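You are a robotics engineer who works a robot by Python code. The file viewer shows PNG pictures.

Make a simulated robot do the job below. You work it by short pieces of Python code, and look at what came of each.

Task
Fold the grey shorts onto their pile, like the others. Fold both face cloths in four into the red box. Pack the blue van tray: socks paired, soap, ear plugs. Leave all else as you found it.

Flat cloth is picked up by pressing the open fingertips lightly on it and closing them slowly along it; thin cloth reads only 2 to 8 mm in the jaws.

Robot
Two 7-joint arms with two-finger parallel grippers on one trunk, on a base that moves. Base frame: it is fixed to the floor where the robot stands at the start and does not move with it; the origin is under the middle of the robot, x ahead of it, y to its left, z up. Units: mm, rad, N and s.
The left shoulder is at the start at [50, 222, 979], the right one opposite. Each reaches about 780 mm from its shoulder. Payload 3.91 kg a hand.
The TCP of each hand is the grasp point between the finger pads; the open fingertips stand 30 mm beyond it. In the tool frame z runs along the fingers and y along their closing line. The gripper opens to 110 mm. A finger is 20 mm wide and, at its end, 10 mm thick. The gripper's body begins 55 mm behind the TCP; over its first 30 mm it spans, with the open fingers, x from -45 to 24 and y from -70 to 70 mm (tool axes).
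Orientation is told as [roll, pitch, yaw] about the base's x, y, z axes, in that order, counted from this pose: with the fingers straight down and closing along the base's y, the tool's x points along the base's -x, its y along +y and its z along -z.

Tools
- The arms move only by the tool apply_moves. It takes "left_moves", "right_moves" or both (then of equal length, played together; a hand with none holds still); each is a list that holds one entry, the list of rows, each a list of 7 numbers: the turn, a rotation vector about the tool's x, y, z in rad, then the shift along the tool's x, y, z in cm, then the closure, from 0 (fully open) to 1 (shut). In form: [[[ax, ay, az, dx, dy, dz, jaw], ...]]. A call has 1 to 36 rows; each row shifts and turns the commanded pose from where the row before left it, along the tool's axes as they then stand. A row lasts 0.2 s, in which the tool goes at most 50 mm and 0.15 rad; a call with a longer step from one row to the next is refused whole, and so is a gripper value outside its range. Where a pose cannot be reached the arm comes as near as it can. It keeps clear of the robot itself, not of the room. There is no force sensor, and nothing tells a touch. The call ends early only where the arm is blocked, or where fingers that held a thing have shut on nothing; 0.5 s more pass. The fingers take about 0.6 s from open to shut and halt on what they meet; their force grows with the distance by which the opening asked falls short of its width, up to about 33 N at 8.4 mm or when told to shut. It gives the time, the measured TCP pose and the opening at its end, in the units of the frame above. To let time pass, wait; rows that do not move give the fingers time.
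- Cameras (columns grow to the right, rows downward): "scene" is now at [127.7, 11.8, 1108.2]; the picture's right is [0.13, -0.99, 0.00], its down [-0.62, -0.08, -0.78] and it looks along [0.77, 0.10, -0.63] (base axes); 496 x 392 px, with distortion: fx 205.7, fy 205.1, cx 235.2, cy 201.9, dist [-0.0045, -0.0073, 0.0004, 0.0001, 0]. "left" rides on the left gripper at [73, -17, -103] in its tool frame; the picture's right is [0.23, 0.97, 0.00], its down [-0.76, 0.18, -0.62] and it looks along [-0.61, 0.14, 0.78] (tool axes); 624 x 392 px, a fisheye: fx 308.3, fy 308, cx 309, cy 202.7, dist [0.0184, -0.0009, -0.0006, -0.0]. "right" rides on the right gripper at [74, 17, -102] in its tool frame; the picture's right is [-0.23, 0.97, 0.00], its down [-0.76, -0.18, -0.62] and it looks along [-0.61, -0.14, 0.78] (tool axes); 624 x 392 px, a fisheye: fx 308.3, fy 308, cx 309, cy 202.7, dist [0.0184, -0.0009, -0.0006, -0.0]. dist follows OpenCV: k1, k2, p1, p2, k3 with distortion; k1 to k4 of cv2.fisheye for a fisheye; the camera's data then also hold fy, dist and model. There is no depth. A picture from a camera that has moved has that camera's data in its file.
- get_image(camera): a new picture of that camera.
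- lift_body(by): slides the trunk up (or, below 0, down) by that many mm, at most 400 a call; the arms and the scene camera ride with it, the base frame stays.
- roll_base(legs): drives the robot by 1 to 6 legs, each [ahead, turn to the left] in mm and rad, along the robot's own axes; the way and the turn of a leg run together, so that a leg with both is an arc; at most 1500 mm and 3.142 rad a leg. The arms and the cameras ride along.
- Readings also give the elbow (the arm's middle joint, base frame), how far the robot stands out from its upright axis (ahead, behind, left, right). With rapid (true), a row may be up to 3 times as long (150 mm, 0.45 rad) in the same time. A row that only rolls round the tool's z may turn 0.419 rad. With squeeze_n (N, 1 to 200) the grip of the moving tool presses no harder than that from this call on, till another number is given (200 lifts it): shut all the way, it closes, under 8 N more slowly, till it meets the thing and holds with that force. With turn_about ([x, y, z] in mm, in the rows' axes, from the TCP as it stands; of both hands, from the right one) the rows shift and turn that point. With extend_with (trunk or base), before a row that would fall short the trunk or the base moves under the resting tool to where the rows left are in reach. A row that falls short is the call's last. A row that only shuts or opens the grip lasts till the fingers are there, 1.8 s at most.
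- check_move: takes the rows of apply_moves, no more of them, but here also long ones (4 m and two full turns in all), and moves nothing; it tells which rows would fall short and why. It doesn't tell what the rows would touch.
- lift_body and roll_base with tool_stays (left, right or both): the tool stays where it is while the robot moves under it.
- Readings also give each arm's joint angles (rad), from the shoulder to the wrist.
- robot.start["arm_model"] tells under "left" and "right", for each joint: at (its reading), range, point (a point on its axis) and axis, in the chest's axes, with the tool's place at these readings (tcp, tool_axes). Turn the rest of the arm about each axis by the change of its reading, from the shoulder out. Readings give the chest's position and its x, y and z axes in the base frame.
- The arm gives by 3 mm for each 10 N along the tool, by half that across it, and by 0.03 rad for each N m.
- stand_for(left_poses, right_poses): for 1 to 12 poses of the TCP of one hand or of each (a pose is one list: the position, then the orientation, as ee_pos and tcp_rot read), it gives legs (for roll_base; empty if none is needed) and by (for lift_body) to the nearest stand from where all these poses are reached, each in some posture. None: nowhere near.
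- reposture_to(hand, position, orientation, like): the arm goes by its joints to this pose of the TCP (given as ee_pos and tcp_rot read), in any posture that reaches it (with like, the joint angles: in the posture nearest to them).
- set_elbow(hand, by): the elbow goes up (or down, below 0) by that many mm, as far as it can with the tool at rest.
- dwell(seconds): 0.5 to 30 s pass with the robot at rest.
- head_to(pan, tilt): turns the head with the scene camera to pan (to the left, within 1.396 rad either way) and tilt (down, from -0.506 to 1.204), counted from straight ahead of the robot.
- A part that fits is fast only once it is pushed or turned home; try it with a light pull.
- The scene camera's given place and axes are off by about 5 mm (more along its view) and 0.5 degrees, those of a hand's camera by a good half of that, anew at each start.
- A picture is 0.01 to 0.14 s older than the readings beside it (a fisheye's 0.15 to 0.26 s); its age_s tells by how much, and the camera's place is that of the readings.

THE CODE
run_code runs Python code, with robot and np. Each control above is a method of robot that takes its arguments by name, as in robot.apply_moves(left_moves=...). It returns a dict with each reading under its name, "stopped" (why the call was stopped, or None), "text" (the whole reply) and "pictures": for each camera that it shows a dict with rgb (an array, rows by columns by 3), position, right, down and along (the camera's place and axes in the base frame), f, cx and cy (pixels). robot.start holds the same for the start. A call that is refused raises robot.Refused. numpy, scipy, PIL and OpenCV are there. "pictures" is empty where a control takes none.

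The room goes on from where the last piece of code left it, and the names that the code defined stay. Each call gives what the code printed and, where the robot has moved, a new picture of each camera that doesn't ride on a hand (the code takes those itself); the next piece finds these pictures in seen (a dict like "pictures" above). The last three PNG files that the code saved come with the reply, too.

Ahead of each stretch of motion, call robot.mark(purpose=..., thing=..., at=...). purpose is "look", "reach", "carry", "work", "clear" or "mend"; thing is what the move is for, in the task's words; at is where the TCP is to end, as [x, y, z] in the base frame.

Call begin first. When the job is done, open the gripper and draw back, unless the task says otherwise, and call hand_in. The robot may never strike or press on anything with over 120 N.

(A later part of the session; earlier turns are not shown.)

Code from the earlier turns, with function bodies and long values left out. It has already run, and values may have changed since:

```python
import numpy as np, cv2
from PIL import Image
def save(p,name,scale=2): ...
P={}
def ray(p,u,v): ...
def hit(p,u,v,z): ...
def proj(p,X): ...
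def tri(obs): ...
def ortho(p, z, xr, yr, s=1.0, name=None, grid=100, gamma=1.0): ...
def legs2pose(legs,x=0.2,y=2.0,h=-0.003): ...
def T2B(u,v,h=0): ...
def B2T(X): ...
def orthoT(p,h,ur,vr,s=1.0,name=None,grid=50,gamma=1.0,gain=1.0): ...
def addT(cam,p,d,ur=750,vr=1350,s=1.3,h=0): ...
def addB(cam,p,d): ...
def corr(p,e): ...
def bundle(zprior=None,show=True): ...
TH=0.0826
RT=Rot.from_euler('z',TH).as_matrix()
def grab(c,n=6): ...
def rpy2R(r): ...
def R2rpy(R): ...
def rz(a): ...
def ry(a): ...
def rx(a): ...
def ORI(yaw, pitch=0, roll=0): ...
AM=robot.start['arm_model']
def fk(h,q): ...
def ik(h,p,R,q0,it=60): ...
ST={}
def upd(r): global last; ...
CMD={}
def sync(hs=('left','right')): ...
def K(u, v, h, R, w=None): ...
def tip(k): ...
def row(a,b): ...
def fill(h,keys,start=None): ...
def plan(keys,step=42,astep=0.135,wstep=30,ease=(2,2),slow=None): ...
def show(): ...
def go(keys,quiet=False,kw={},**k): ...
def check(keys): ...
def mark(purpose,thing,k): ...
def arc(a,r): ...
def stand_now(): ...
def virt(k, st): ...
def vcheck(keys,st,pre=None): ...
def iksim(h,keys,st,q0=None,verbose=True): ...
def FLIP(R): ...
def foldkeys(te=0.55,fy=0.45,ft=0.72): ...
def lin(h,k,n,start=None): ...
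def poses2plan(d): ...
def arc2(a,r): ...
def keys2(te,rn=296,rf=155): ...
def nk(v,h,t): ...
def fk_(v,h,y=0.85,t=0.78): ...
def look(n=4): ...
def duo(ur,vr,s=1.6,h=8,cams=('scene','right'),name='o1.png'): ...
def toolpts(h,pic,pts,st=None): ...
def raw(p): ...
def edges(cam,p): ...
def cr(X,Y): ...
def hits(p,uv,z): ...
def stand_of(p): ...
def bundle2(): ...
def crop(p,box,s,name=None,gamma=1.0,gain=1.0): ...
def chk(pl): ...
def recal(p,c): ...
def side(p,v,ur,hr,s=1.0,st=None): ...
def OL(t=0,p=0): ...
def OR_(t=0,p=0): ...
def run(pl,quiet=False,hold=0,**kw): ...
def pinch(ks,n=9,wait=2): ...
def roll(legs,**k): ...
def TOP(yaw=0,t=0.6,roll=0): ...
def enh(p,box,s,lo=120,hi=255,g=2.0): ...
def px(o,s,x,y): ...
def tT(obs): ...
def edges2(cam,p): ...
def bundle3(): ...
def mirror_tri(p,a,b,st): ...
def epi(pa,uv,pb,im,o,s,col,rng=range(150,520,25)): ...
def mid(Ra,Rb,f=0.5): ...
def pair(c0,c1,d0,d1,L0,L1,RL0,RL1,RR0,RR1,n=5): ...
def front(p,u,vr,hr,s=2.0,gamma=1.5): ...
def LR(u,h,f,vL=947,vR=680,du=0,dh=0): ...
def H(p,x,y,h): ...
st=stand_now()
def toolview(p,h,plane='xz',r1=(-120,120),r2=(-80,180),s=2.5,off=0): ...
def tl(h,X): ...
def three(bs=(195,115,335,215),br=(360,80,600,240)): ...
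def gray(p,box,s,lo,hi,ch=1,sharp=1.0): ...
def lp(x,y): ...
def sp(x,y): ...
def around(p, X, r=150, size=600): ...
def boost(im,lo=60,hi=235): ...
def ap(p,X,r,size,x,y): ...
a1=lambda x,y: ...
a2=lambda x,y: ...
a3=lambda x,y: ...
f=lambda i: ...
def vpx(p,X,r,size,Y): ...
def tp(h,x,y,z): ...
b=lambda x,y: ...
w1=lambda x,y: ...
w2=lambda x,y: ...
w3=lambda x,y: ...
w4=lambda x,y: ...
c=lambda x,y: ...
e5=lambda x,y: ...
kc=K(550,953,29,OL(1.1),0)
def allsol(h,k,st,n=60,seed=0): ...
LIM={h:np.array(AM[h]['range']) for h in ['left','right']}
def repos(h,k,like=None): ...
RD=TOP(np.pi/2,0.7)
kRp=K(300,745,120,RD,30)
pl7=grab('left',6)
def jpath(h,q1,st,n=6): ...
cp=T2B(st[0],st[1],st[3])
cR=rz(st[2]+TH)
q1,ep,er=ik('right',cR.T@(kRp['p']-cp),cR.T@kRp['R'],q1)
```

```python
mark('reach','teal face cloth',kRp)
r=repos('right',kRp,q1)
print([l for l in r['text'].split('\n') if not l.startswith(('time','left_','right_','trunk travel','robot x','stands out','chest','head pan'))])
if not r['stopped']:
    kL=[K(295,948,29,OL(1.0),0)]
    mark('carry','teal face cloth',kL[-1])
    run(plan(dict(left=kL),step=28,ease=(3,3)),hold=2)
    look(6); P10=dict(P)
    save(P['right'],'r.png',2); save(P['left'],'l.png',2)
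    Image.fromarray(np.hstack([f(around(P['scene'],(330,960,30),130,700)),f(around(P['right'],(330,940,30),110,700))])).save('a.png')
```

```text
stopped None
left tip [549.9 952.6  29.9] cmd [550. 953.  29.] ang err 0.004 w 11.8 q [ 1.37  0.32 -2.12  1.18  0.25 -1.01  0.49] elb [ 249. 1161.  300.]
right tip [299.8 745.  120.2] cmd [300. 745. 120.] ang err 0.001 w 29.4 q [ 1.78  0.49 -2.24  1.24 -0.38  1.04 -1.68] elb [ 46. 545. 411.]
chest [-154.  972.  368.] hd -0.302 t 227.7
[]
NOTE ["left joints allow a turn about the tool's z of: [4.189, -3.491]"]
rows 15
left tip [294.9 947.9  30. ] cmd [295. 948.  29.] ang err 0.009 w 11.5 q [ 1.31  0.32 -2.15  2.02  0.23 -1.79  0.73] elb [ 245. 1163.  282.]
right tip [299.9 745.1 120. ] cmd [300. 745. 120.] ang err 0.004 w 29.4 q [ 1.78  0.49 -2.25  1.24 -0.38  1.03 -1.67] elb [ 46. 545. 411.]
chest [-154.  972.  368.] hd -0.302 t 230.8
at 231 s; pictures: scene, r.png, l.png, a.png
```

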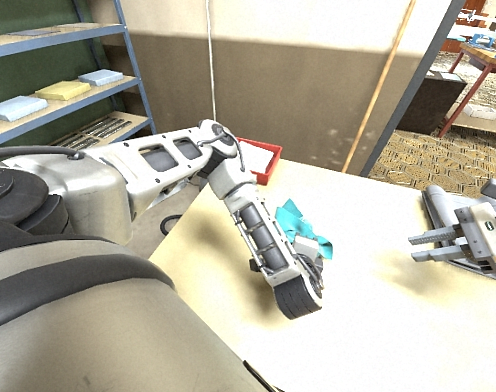

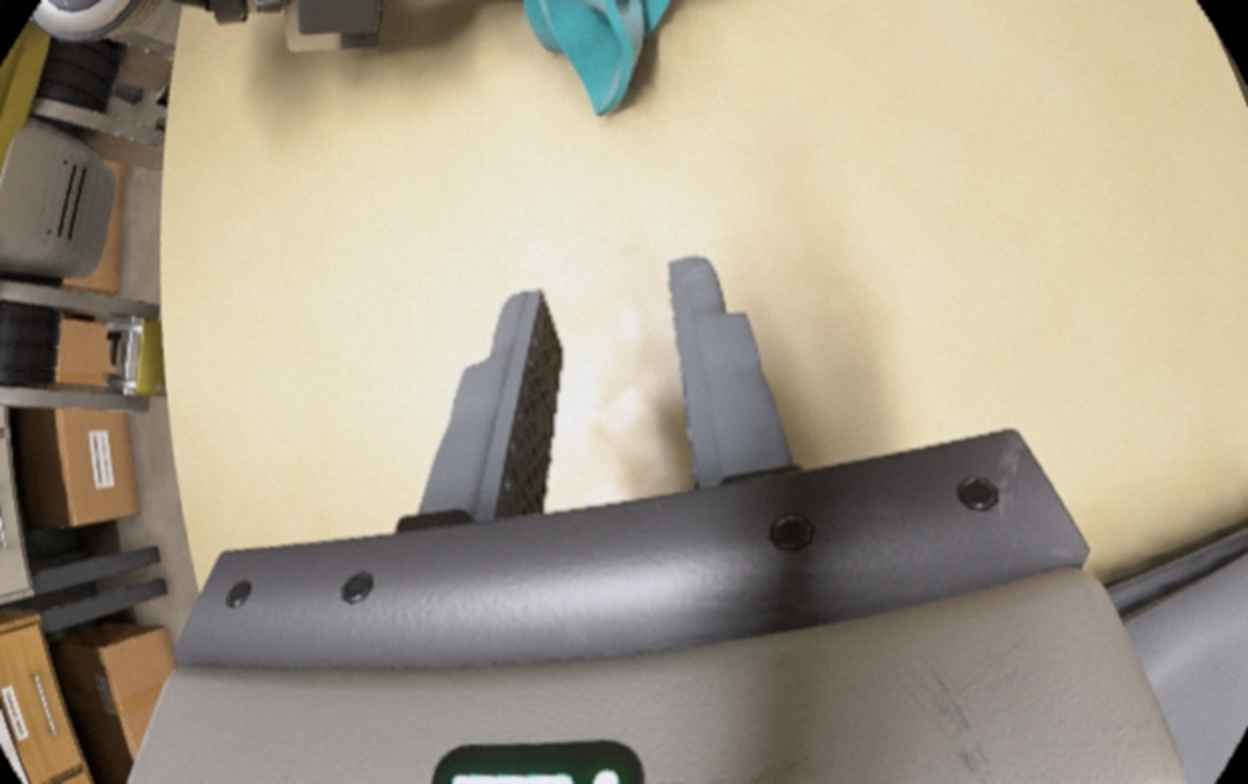

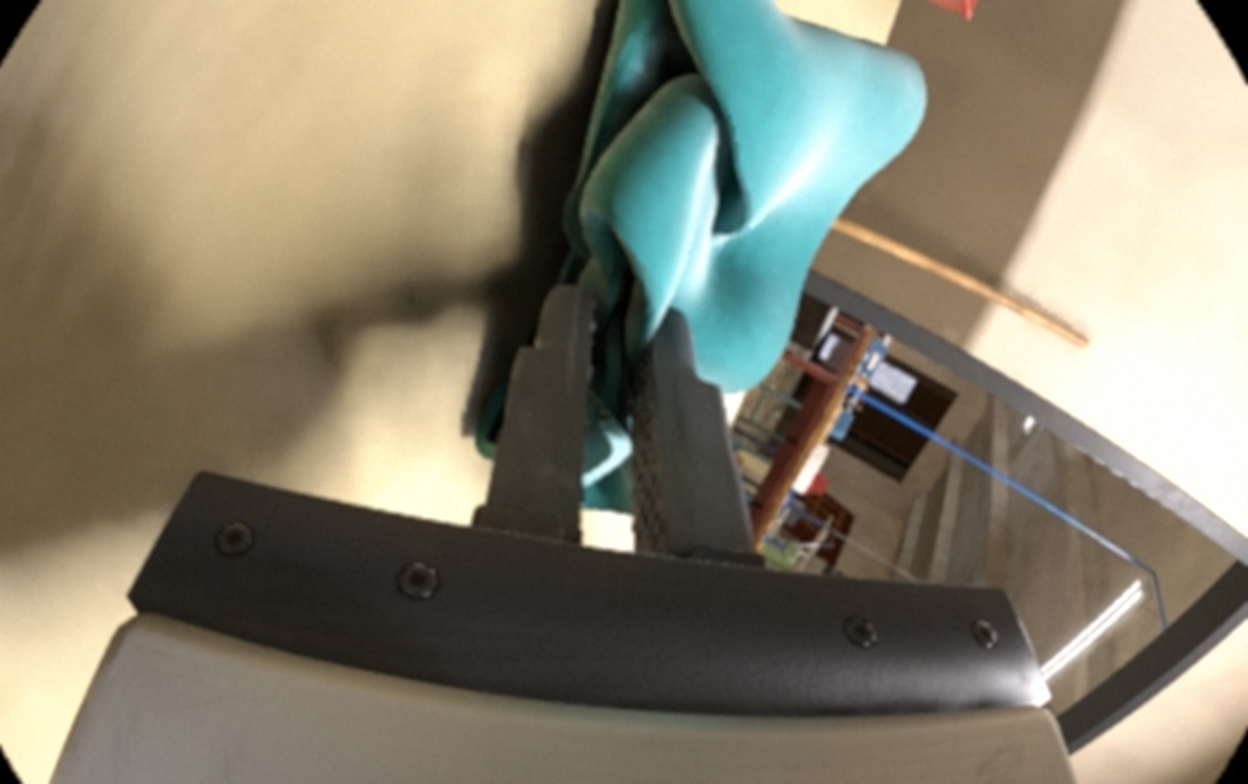

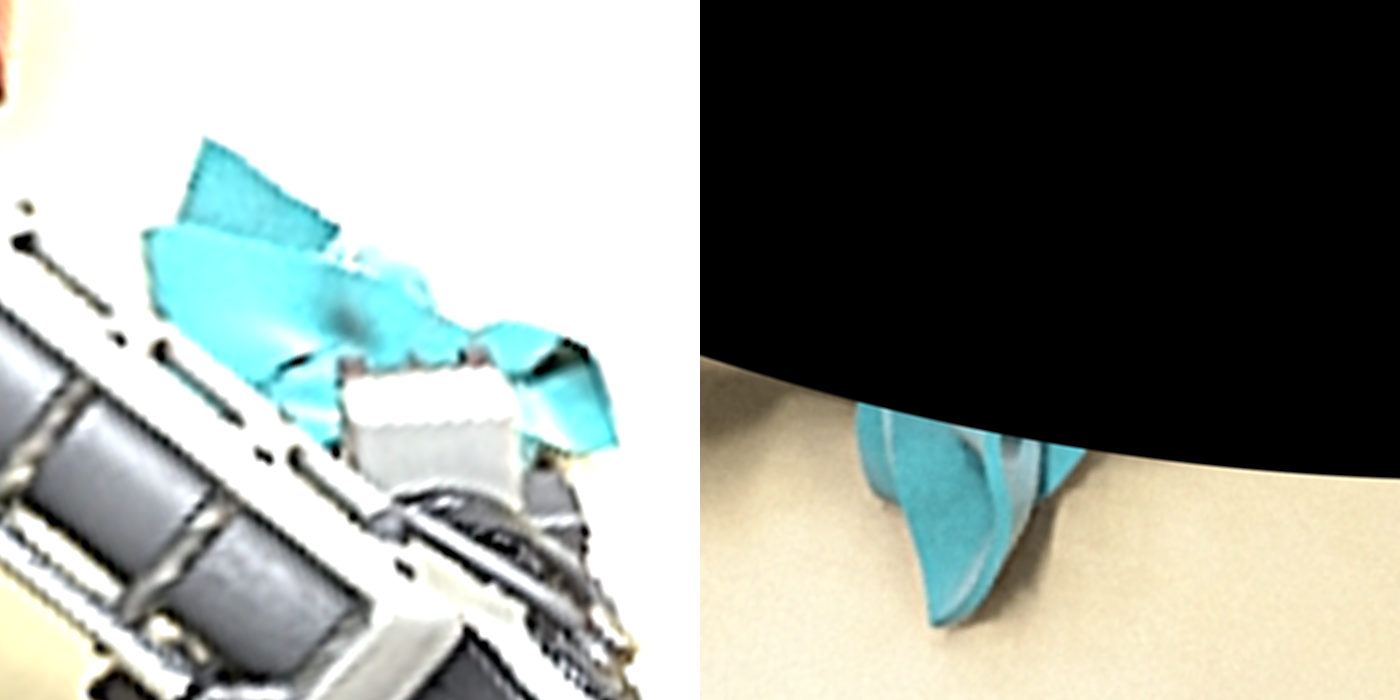

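```python
s_=lambda x,y: ap(P['scene'],(330,960,30),130,700,x,y); r_=lambda x,y: ap(P['right'],(330,940,30),110,700,x-700,y)
D=tT([s_(618,446),r_(931,626)])
tT([s_(590,345),r_(1000,530)])
kL_=ST['left']
i1=around(P['right'],(310,880,25),55,800); i2=around(P['scene'],(310,880,25),55,800)
Image.fromarray(np.hstack([f(i1),f(i2)])).save('a.png')
print(np.round(B2T(P['right']['position'])))
```

```text
[294.  861.2   4.7] [array([0.4, 0.6]), array([ 0.9, -1.5])]
[315.4 871.1  37.8] [array([0.5, 1. ]), array([ 1.7, -2.7])]
[319. 714. 272.]
at 231 s; pictures: a.png
```

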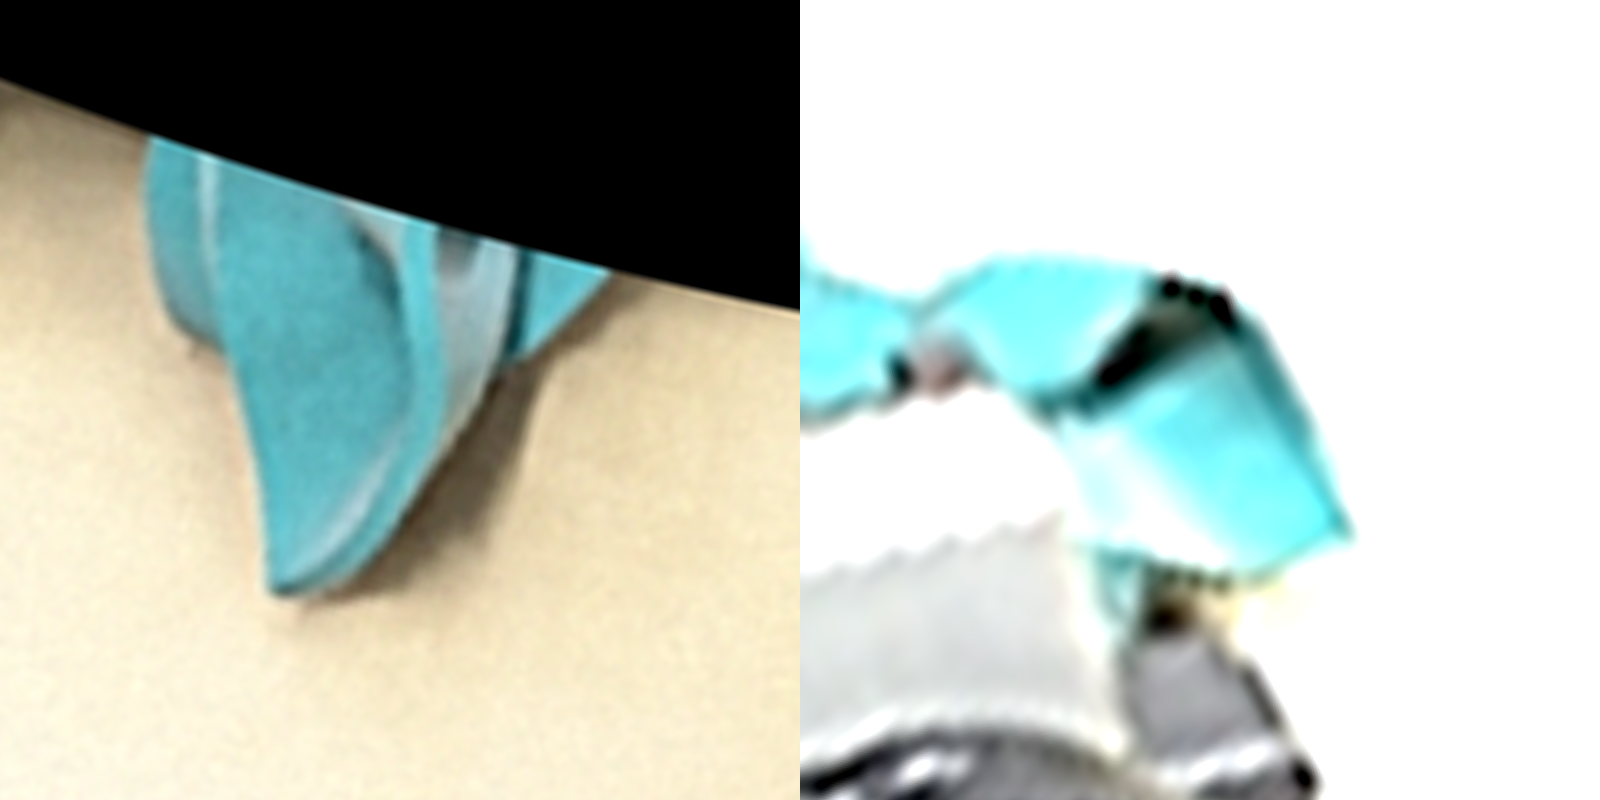

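```python
def RDf(t,phi,yaw=np.pi/2):
    return TOP(yaw,t)@rz(phi)
for phi in (.35,-.35): print(phi,np.round(RT.T@RDf(1.0,phi)[:,1],2))
phi=.35 if (RT.T@RDf(1.0,.35)[:,1])[0]*(RT.T@RDf(1.0,.35)[:,1])[2]<0 else -.35
RD=RDf(1.0,phi); kg=K(306,886,19,RD,24); kpre=K(304,845,44,RD,24)
kR=[K(302,805,78,mid(ST['right']['R'],RD,.7),26),kpre]
iksim('right',kR+[kg],st); check(dict(right=kR+[kg]))
def lowest(k,w=None):
    w=k['w'] if w is None else w
    pts=[(x,y,30) for x in(-10,10) for y in(-w/2-10,w/2+10)]+[(x,y,z) for x in(-45,24) for y in(-57,57) for z in(-55,-85)]+[(x,y,-102) for x in(55,95) for y in(-40,40)]
    hs=[B2T(k['p']+k['R']@np.array(p_,float))[2] for p_ in pts]; return np.round([min(hs[:4]),min(hs[4:12]),min(hs[12:])],1)
print(lowest(kg))
mark('reach','teal face cloth',kg)
run(plan(dict(right=kR)),hold=2)
look(6)
i1=around(P['right'],(305,880,25),55,800)
Image.fromarray(f(i1)).save('a.png'); save(P['right'],'r.png',2)
```

```text
0.35 [ 0.94 -0.19 -0.29]
-0.35 [0.94 0.19 0.29]
r [302. 805.  78.] err 0 0.00 [ 1.57  0.41 -2.17  1.14 -0.21  1.   -1.59] reach 514 elb [ 64. 563. 356.] wr [305. 631. 213.]
r [304. 845.  44.] err 0 0.00 [ 1.44  0.33 -2.13  1.06 -0.13  0.96 -1.58] reach 525 elb [ 73. 583. 319.] wr [304. 660. 163.]
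r [306. 886.  19.] err 0 0.00 [ 1.37  0.23 -2.12  1.01 -0.13  0.9  -1.58] reach 532 elb [ 85. 610. 299.] wr [306. 701. 138.]
every row is in reach
[  4.7  12.9 122.3]
NOTE ["right joints allow a turn about the tool's z of: [4.712, -1.745]"]
rows 8
left tip [295.1 948.   30.1] cmd [295. 948.  29.] ang err 0.009 w 11.5 q [ 1.31  0.32 -2.15  2.02  0.23 -1.79  0.73] elb [ 245. 1163.  282.]
right tip [304.  845.   43.7] cmd [304. 845.  44.] ang err 0.003 w 23.4 q [ 1.42  0.34 -2.1   1.06 -0.17  0.96 -1.56] elb [ 72. 582. 315.]
chest [-154.  972.  368.] hd -0.302 t 232.5
at 233 s; pictures: scene, a.png, r.png
```

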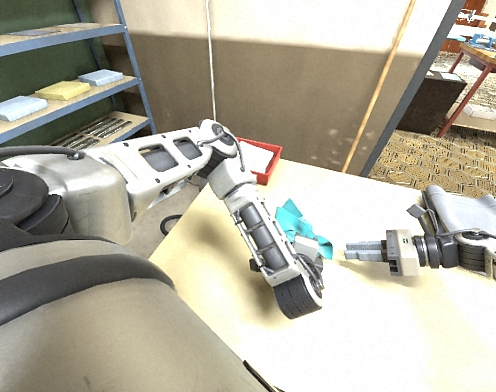

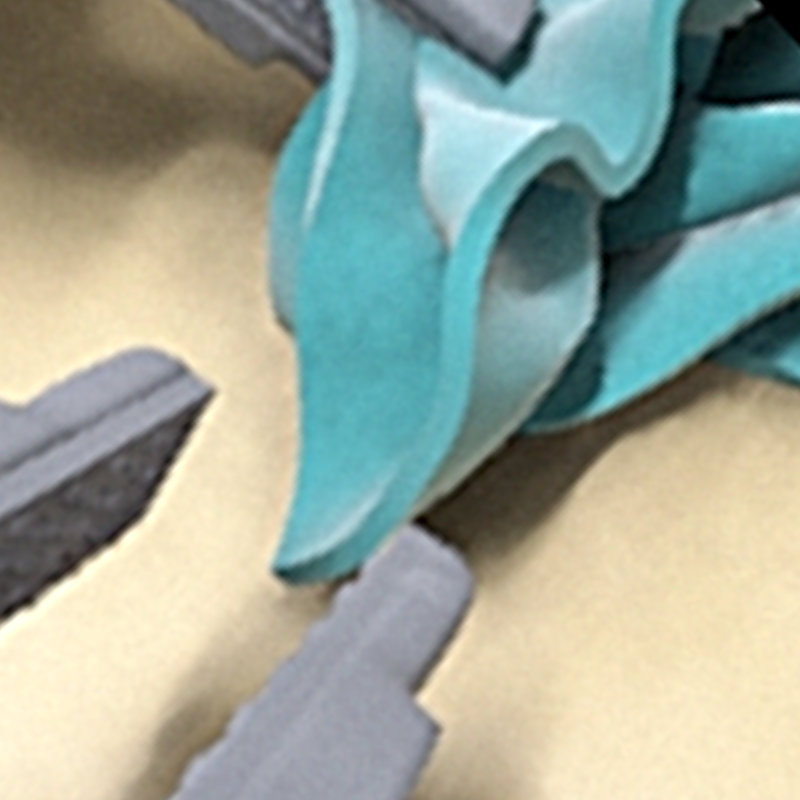

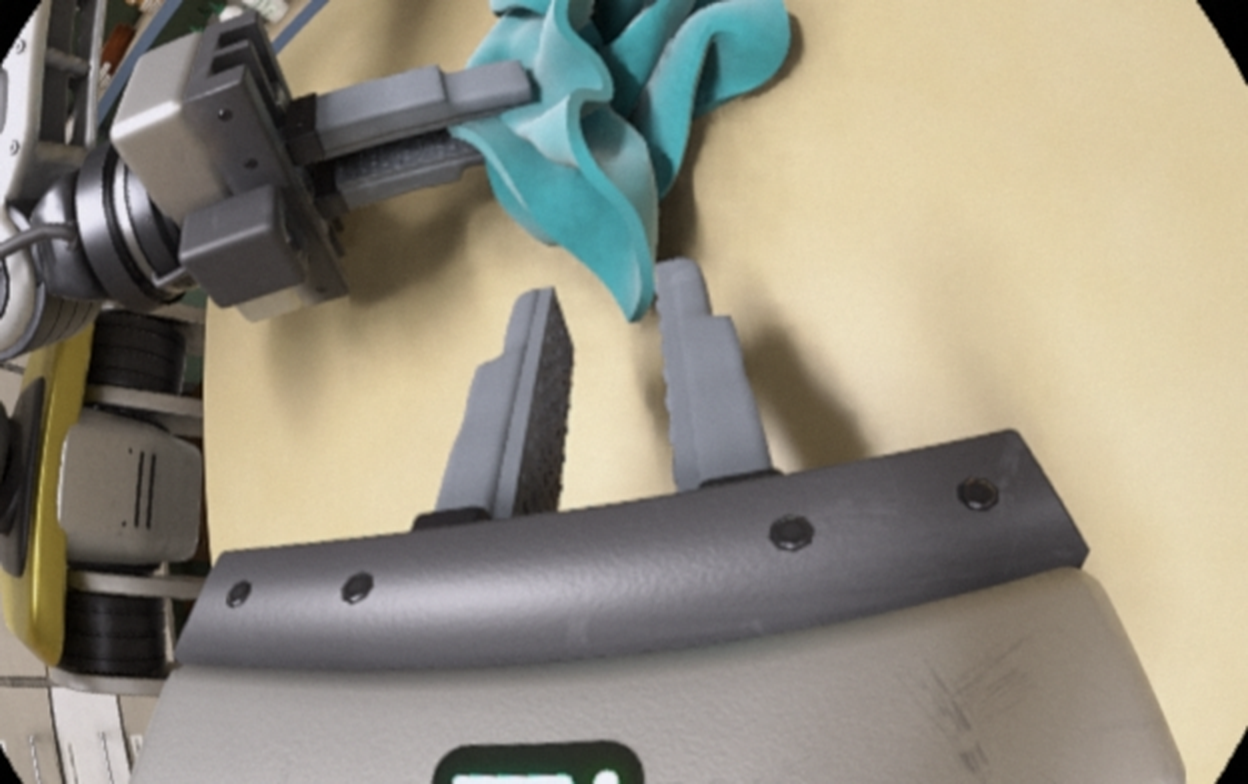

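```python
Ra,Rb=P10['right'],P['right']
o1=lambda x,y: ap(Ra,(310,880,25),55,800,x,y); o2=lambda x,y: ap(Rb,(305,880,25),55,800,x,y)
D=tT([o1(270,588),o2(275,573)]); tT([o2(275,573),s_(618,446)])
ims=[]
for h in (8,18,28,38):
    ims.append(np.vstack([orthoT(p_,h,(270,350),(845,925),5,grid=10) for p_ in (Ra,Rb,P['scene'])]))
Image.fromarray(np.hstack(ims)).save('o1.png')
```

```text
[292.4 862.3   1. ] [array([0. , 0.4]), array([-0.2, -0.5])]
[294.3 861.2   4.6] [array([ 0.4, -2.2]), array([0.4, 0.5])]
at 233 s; pictures: o1.png
```

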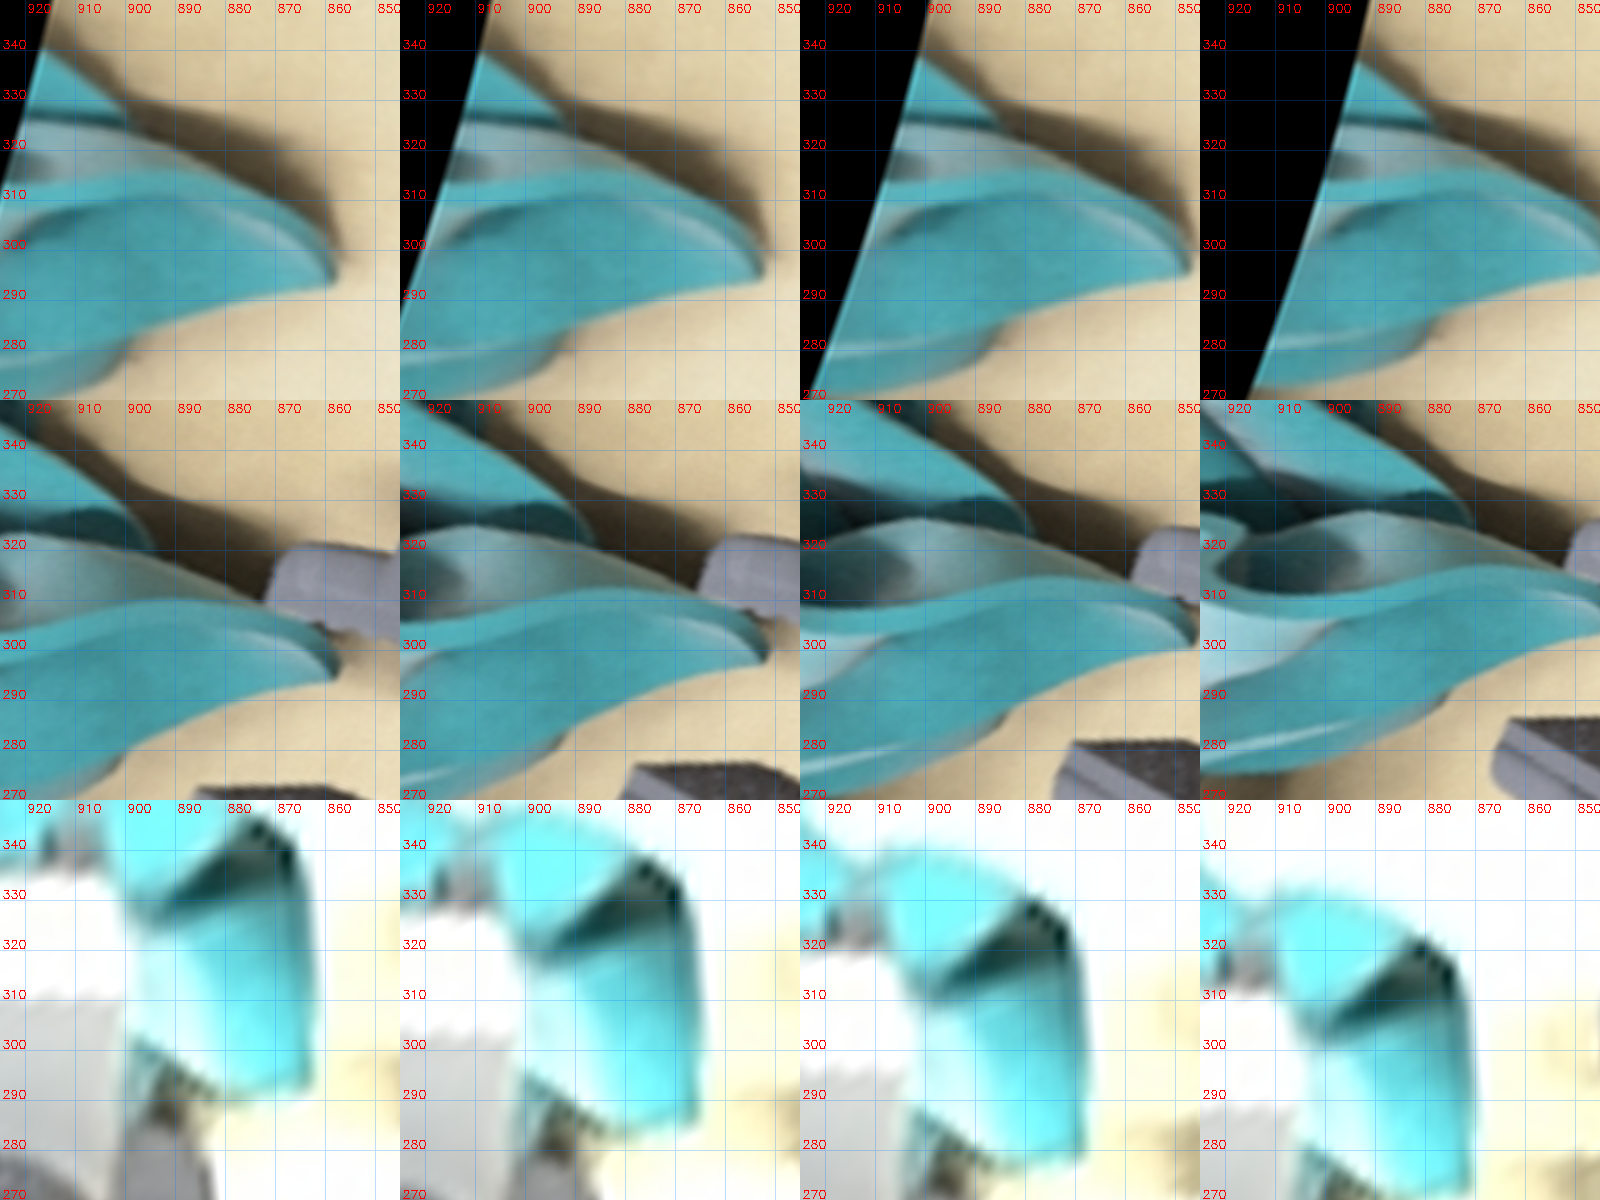

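```python
RD=RDf(1.0,.35,np.pi/2-.22); kg=K(312,884,20,RD,26)
kR=[K(307,858,33,RD,26),kg]
iksim('right',kR,st); print(lowest(kg))
mark('reach','teal face cloth',kg)
run(plan(dict(right=kR),step=16,astep=.09),hold=2)
pr=grab('right',6)
Image.fromarray(f(around(pr,(305,880,25),55,800))).save('a.png')
```

```text
r [307. 858.  33.] err 0 0.00 [ 1.42  0.42 -2.1   1.28 -0.14  0.63 -1.49] reach 494 elb [ 58. 563. 315.] wr [267. 677. 152.]
r [312. 884.  20.] err 0 0.00 [ 1.38  0.35 -2.09  1.23 -0.13  0.6  -1.49] reach 501 elb [ 69. 581. 304.] wr [272. 703. 139.]
[  5.5  13.9 123.3]
NOTE ["right joints allow a turn about the tool's z of: [4.887, -1.92]"]
rows 9
left tip [295.  947.9  30.1] cmd [295. 948.  29.] ang err 0.007 w 11.5 q [ 1.31  0.32 -2.15  2.02  0.23 -1.79  0.73] elb [ 245. 1163.  282.]
right tip [312.  884.6  19.6] cmd [312. 884.  20.] ang err 0.003 w 26.6 q [ 1.37  0.35 -2.08  1.23 -0.15  0.6  -1.48] elb [ 68. 580. 302.]
chest [-154.  972.  368.] hd -0.302 t 234.4
at 234 s; pictures: scene, a.png
```

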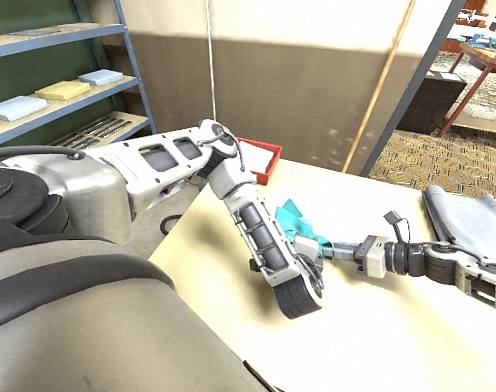

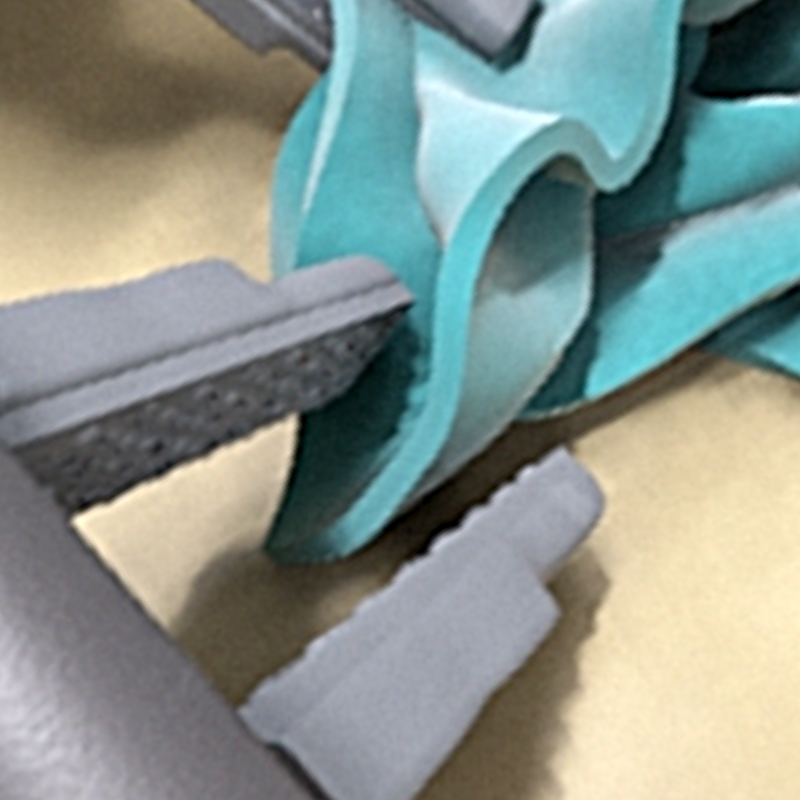

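```python
k_=K(312,885,19.5,RD,0)
run(plan(dict(right=[k_]),wstep=7),hold=2)
look(6)
Image.fromarray(np.hstack([f(around(P['right'],(305,880,25),55,700)),f(around(P['scene'],(340,980,30),110,700))])).save('a.png'); save(P['right'],'r.png',2)
```

```text
NOTE ["right joints allow a turn about the tool's z of: [4.887, -1.92]"]
rows 8
left tip [295.  947.9  30.1] cmd [295. 948.  29.] ang err 0.007 w 11.5 q [ 1.31  0.32 -2.15  2.02  0.23 -1.79  0.73] elb [ 245. 1163.  282.]
right tip [311.8 884.8  19.8] cmd [312.  885.   19.5] ang err 0.003 w 2.9 q [ 1.37  0.35 -2.08  1.24 -0.15  0.59 -1.48] elb [ 68. 580. 302.]
chest [-154.  972.  368.] hd -0.302 t 236.8
at 237 s; pictures: scene, a.png, r.png
```

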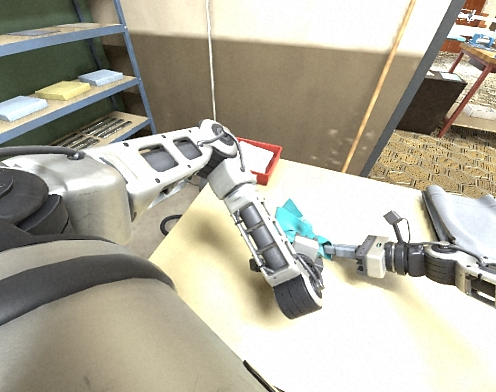

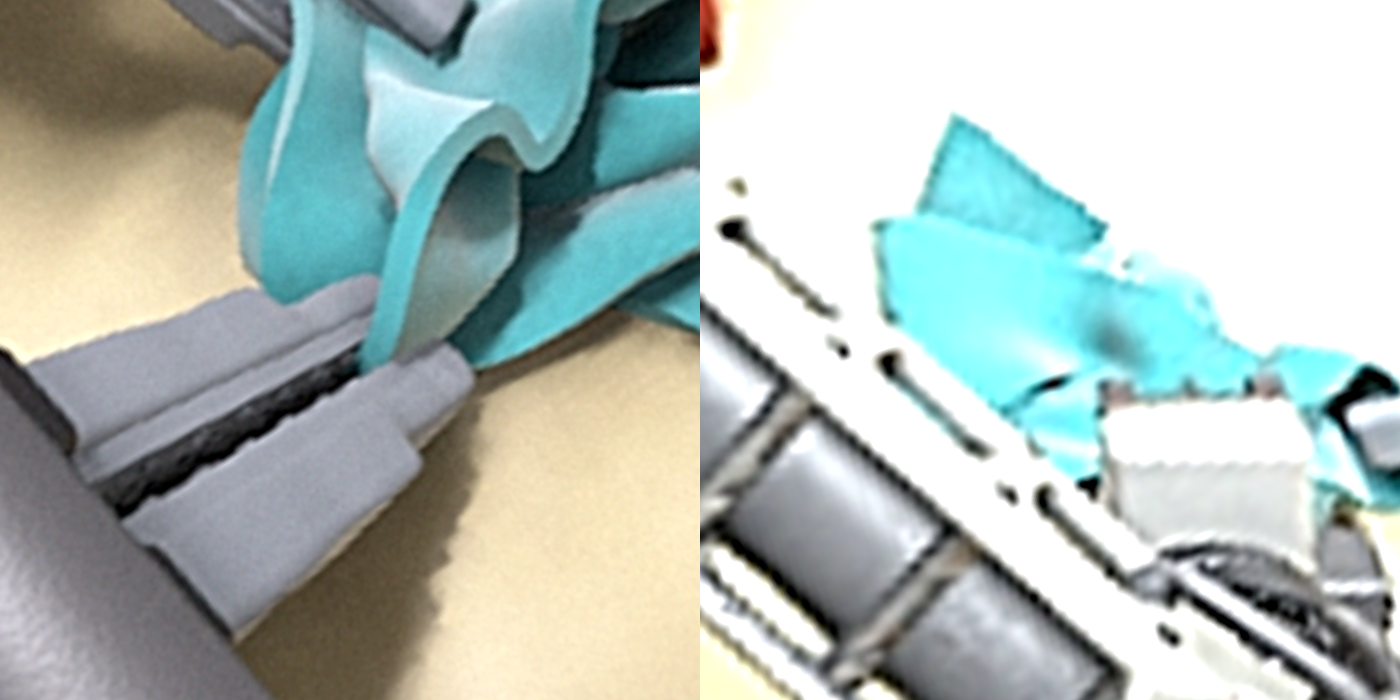

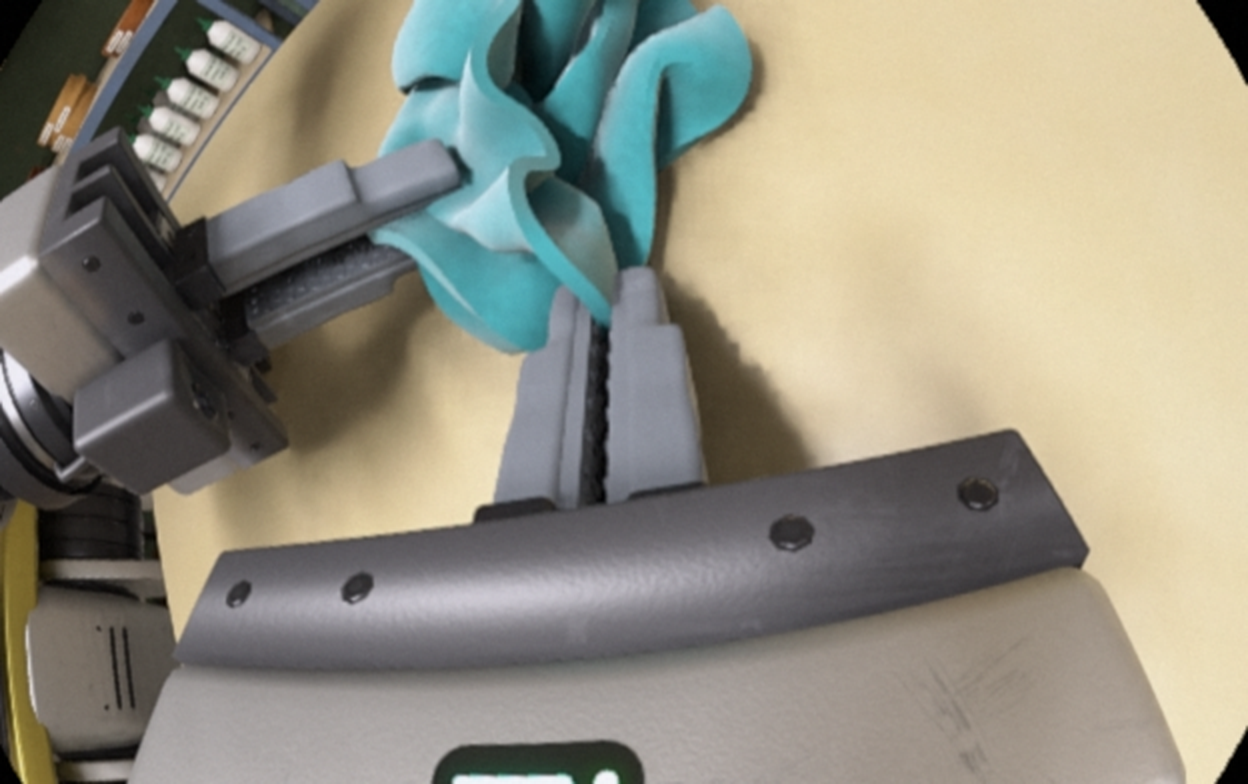

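```python
RE=ORI(0,-0.3)
kL=[K(298,948,35,OL(1.0),40),K(262,950,48,OL(.95),42),K(275,985,115,mid(OL(.95),RE,.4),38),K(370,1035,135,RE,30)]
iksim('left',kL+[K(372,1032,35,RE,30)],st); check(dict(left=kL))
print([lowest(k) for k in kL])
```

```text
l [298. 948.  35.] err 0 0.00 [ 1.32  0.34 -2.14  2.03  0.25 -1.78  0.72] reach 343 elb [ 247. 1166.  287.] wr [113. 948. 154.]
l [262. 950.  48.] err 0 0.00 [ 1.32  0.32 -2.1   2.14  0.31 -1.88  0.73] reach 316 elb [ 246. 1162.  285.] wr [ 83. 950. 176.]
l [275. 985. 115.] err 0 0.00 [ 1.34  0.5  -1.56  2.08  0.97 -1.97  0.91] reach 331 elb [ 248. 1210.  305.] wr [179. 930. 305.]
l [ 370. 1035.  135.] err 0 0.00 [ 1.3   0.61 -1.17  1.27  1.53 -1.91  0.95] reach 495 elb [ 241. 1246.  306.] wr [ 435. 1035.  345.]
l [ 372. 1032.   35.] err 0 0.00 [ 1.15  0.57 -1.24  1.16  1.44 -1.72  0.86] reach 512 elb [ 233. 1235.  267.] wr [ 437. 1032.  245.]
every row is in reach
[array([ 9.8, 33. , 72.7]), array([22.8, 51.1, 92.2]), array([ 99.8, 158.3, 202.1]), array([132. , 202.9, 277.4])]
at 237 s; pictures: scene
```

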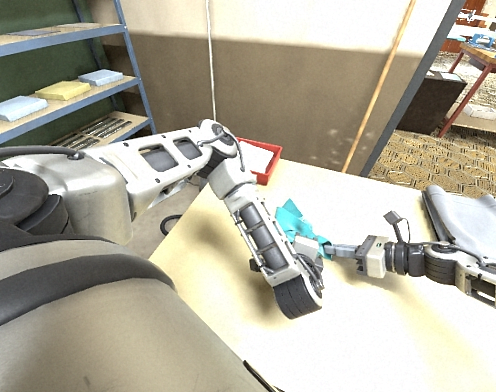

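```python
mark('reach','teal face cloth',K(372,1032,35,RE))
run(plan(dict(left=kL),slow=[2.5,1.3,1,1]),hold=2)
look(6); P11=dict(P)
save(P['left'],'l.png',2)
Image.fromarray(np.hstack([f(around(P['left'],(370,1020,35),90,700)),f(around(P['scene'],(370,1020,35),90,700))])).save('a.png'); save(P['right'],'r.png',2)
```

```text
NOTE ["left joints allow a turn about the tool's z of: [3.84, -2.094]"]
rows 23
left tip [ 370.1 1034.7  135.6] cmd [ 370. 1035.  135.] ang err 0.005 w 32.0 q [ 1.5   0.65 -1.52  1.27  1.76 -1.74  0.93] elb [ 246. 1252.  350.]
right tip [311.8 884.8  19.8] cmd [312.  885.   19.5] ang err 0.003 w 2.9 q [ 1.37  0.35 -2.08  1.24 -0.15  0.59 -1.48] elb [ 68. 580. 302.]
chest [-154.  972.  368.] hd -0.302 t 241.6
at 242 s; pictures: scene, l.png, a.png, r.png
```

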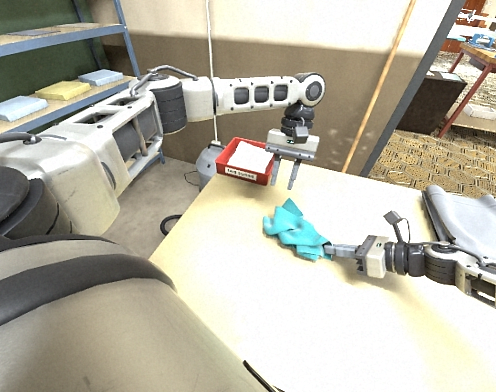

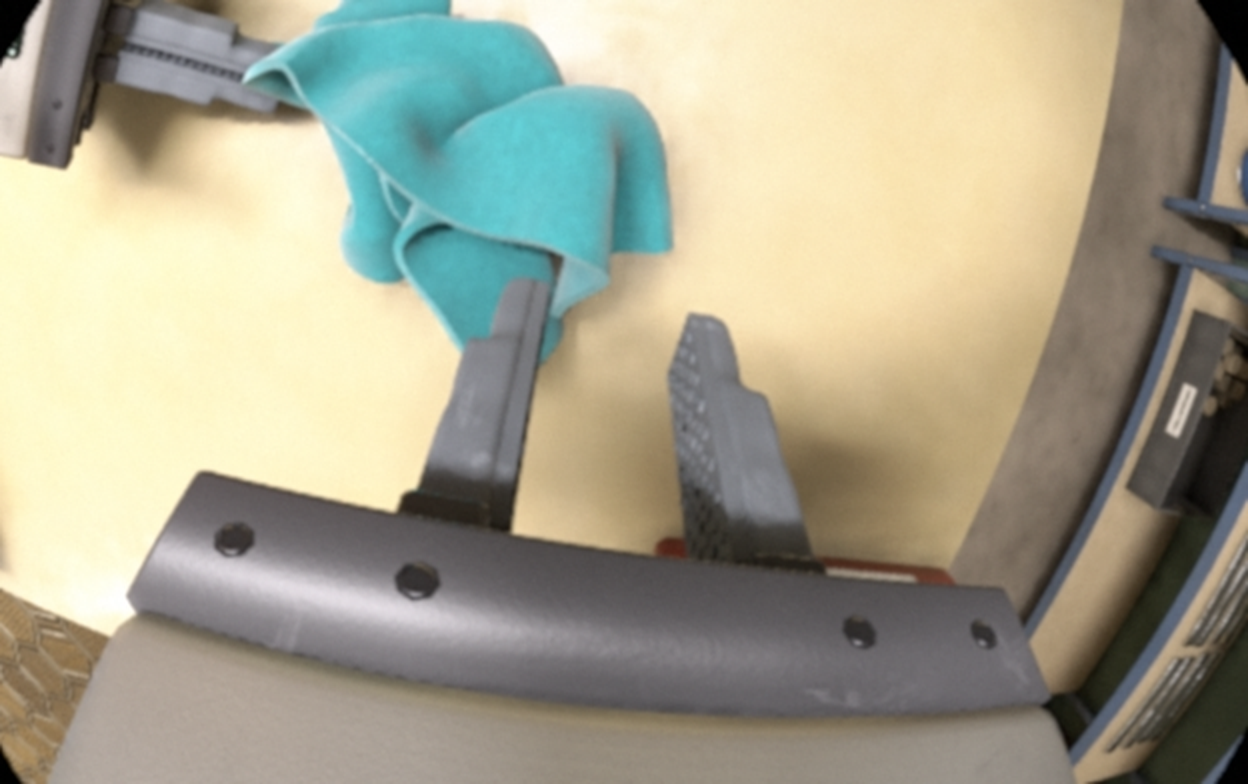

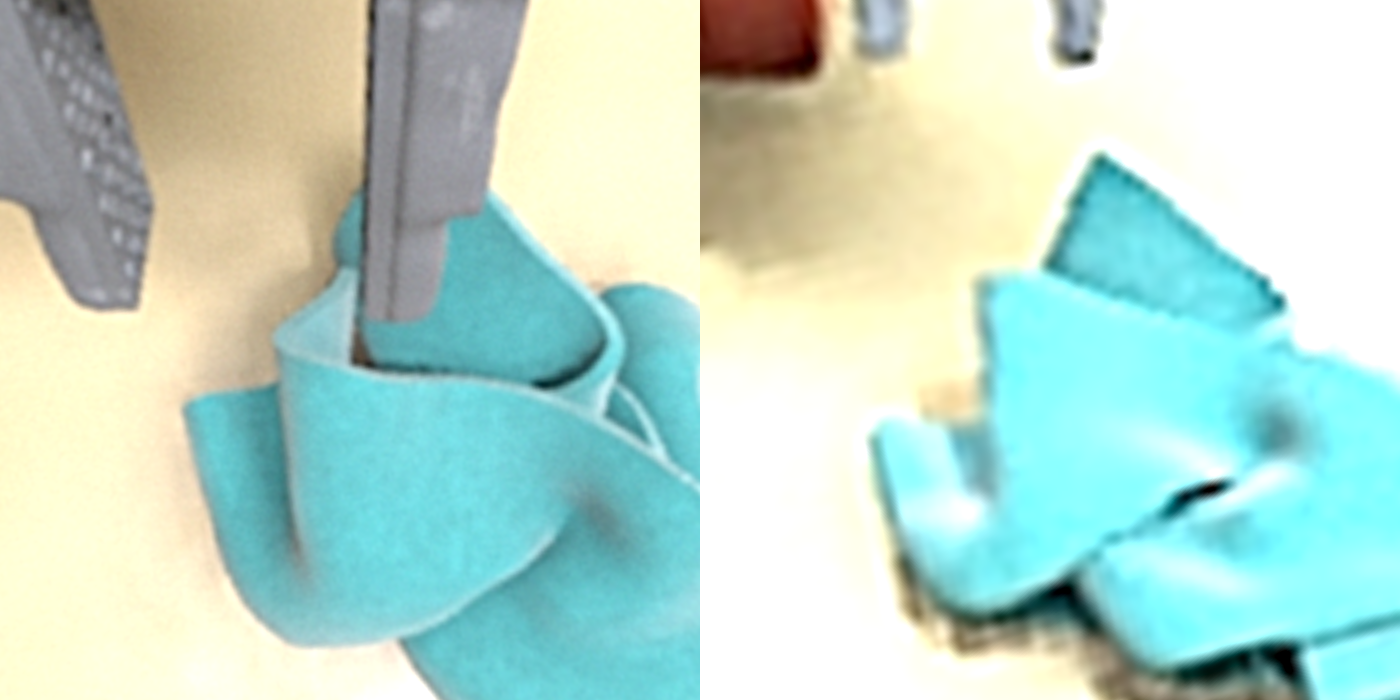

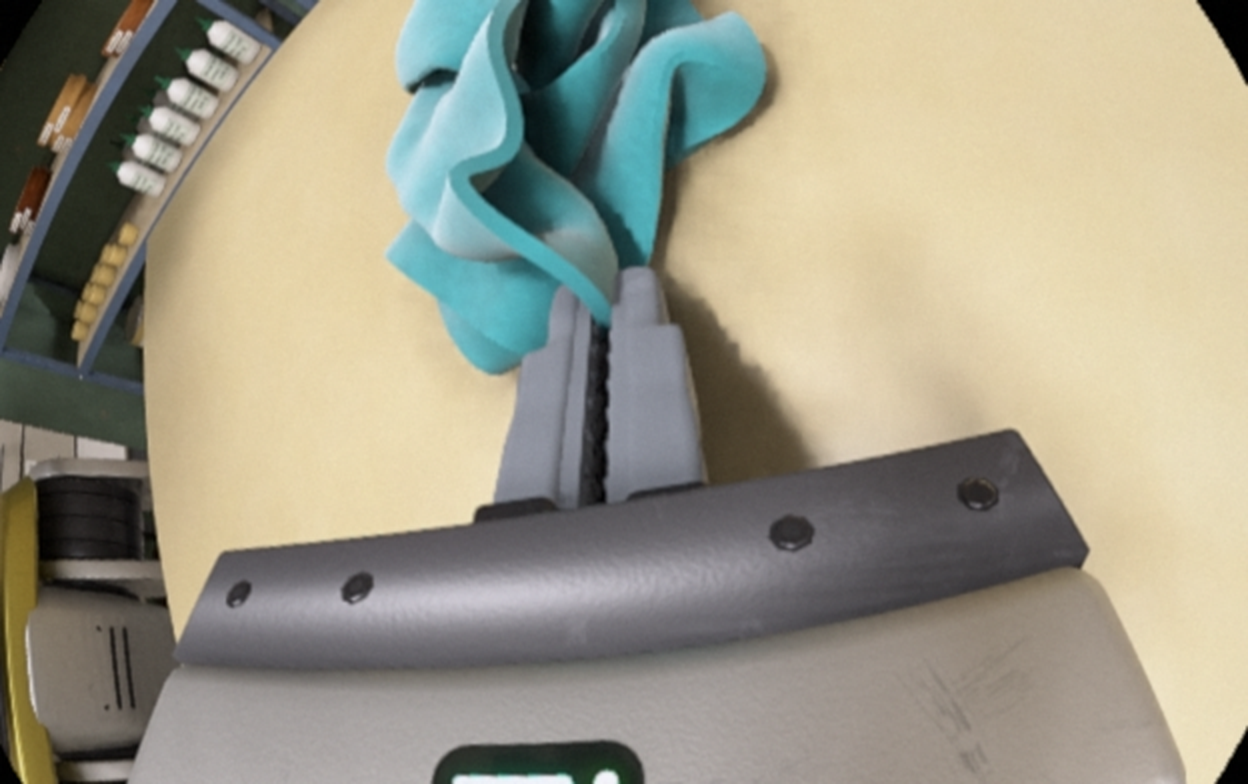

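```python
Xe=(370,1020,35)
l_=lambda x,y: ap(P['left'],Xe,90,700,x,y); s_=lambda x,y: ap(P['scene'],Xe,90,700,x-700,y)
AP=tT([l_(275,342),s_(982,278)])
tT([l_(183,407),s_(873,432)])
for h in (25,35,45,55):
    X=H(*l_(348,265)[:1],*l_(348,265)[1],h); Y=H(P['left'],*l_(350,362)[1],h); print(X,np.round(np.linalg.norm(X-AP)),Y)
print(np.round(B2T(P['left']['position'])))
Image.fromarray(np.hstack([orthoT(P['left'],h,(310,430),(970,1090),6,grid=10) for h in (42,70)])).save('o1.png')
```

```text
[ 367.  1036.8   63.5] [array([-0.2, -0. ]), array([-0.1, -0. ])]
[ 355.1 1065.1   16.3] [array([-0.1, -0. ]), array([-0., -0.])]
[ 394.6 1021.4   25. ] 50.0 [ 368.1 1019.8   25. ]
[ 392.2 1021.3   35. ] 41.0 [ 366.8 1019.8   35. ]
[ 389.9 1021.1   45. ] 33.0 [ 365.4 1019.7   45. ]
[ 387.6 1021.    55. ] 27.0 [ 364.1 1019.7   55. ]
[ 334. 1019.  285.]
at 242 s; pictures: o1.png
```

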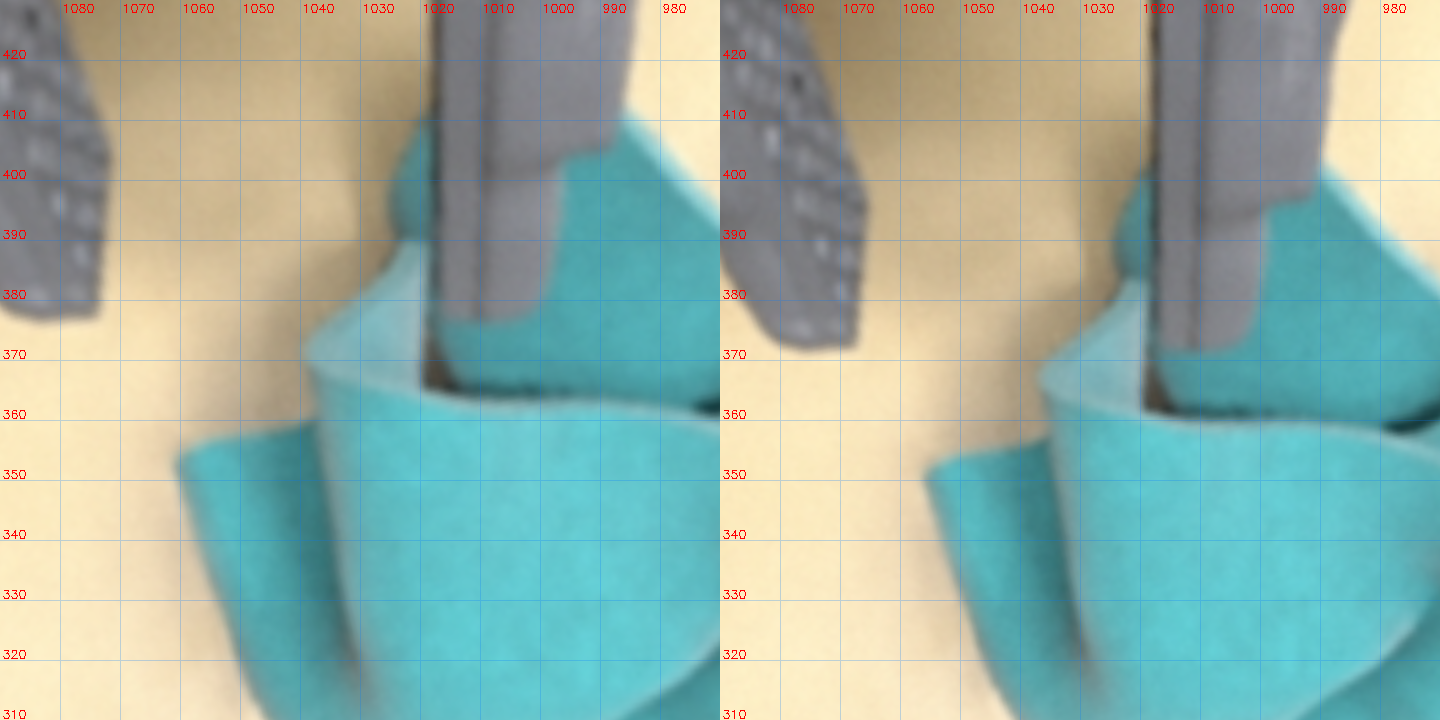

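```python
RE=ORI(-0.23,-0.45,-0.22); kg=K(376,1021,20,RE,24)
zT=RT.T@RE[:,2]; print(np.round(RT.T@RE,2))
kpre=K(*(np.array([376,1021,20])-52*zT),RE,24)
iksim('left',[kpre,kg],st); check(dict(left=[kpre,kg]))
run(plan(dict(left=[kpre]),step=30),hold=2)
look(6)
Image.fromarray(np.hstack([f(around(P['left'],(385,1022,35),50,700)),f(around(P['scene'],(385,1022,35),50,700))])).save('a.png')
```

```text
[[-0.86  0.22 -0.47]
 [ 0.3   0.95 -0.09]
 [ 0.42 -0.22 -0.88]]
l [ 400. 1026.   66.] err 0 0.00 [ 1.36  0.39 -1.51  0.65  1.81 -1.77  0.28] reach 568 elb [ 252. 1179.  309.] wr [ 503. 1046.  259.]
l [ 376. 1021.   20.] err 0 0.00 [ 1.27  0.44 -1.52  0.78  1.8  -1.66  0.34] reach 557 elb [ 246. 1195.  286.] wr [ 479. 1041.  213.]
every row is in reach
NOTE ["left joints allow a turn about the tool's z of: [3.142, -2.793]"]
rows 7
left tip [ 399.8 1025.3   65.4] cmd [ 400.4 1025.8   65.7] ang err 0.004 w 25.0 q [ 1.35  0.39 -1.49  0.64  1.79 -1.78  0.28] elb [ 252. 1178.  307.]
right tip [311.8 884.9  19.8] cmd [312.  885.   19.5] ang err 0.003 w 2.9 q [ 1.37  0.35 -2.08  1.24 -0.15  0.59 -1.48] elb [ 68. 580. 302.]
chest [-154.  972.  368.] hd -0.302 t 243.3
at 243 s; pictures: scene, a.png
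```

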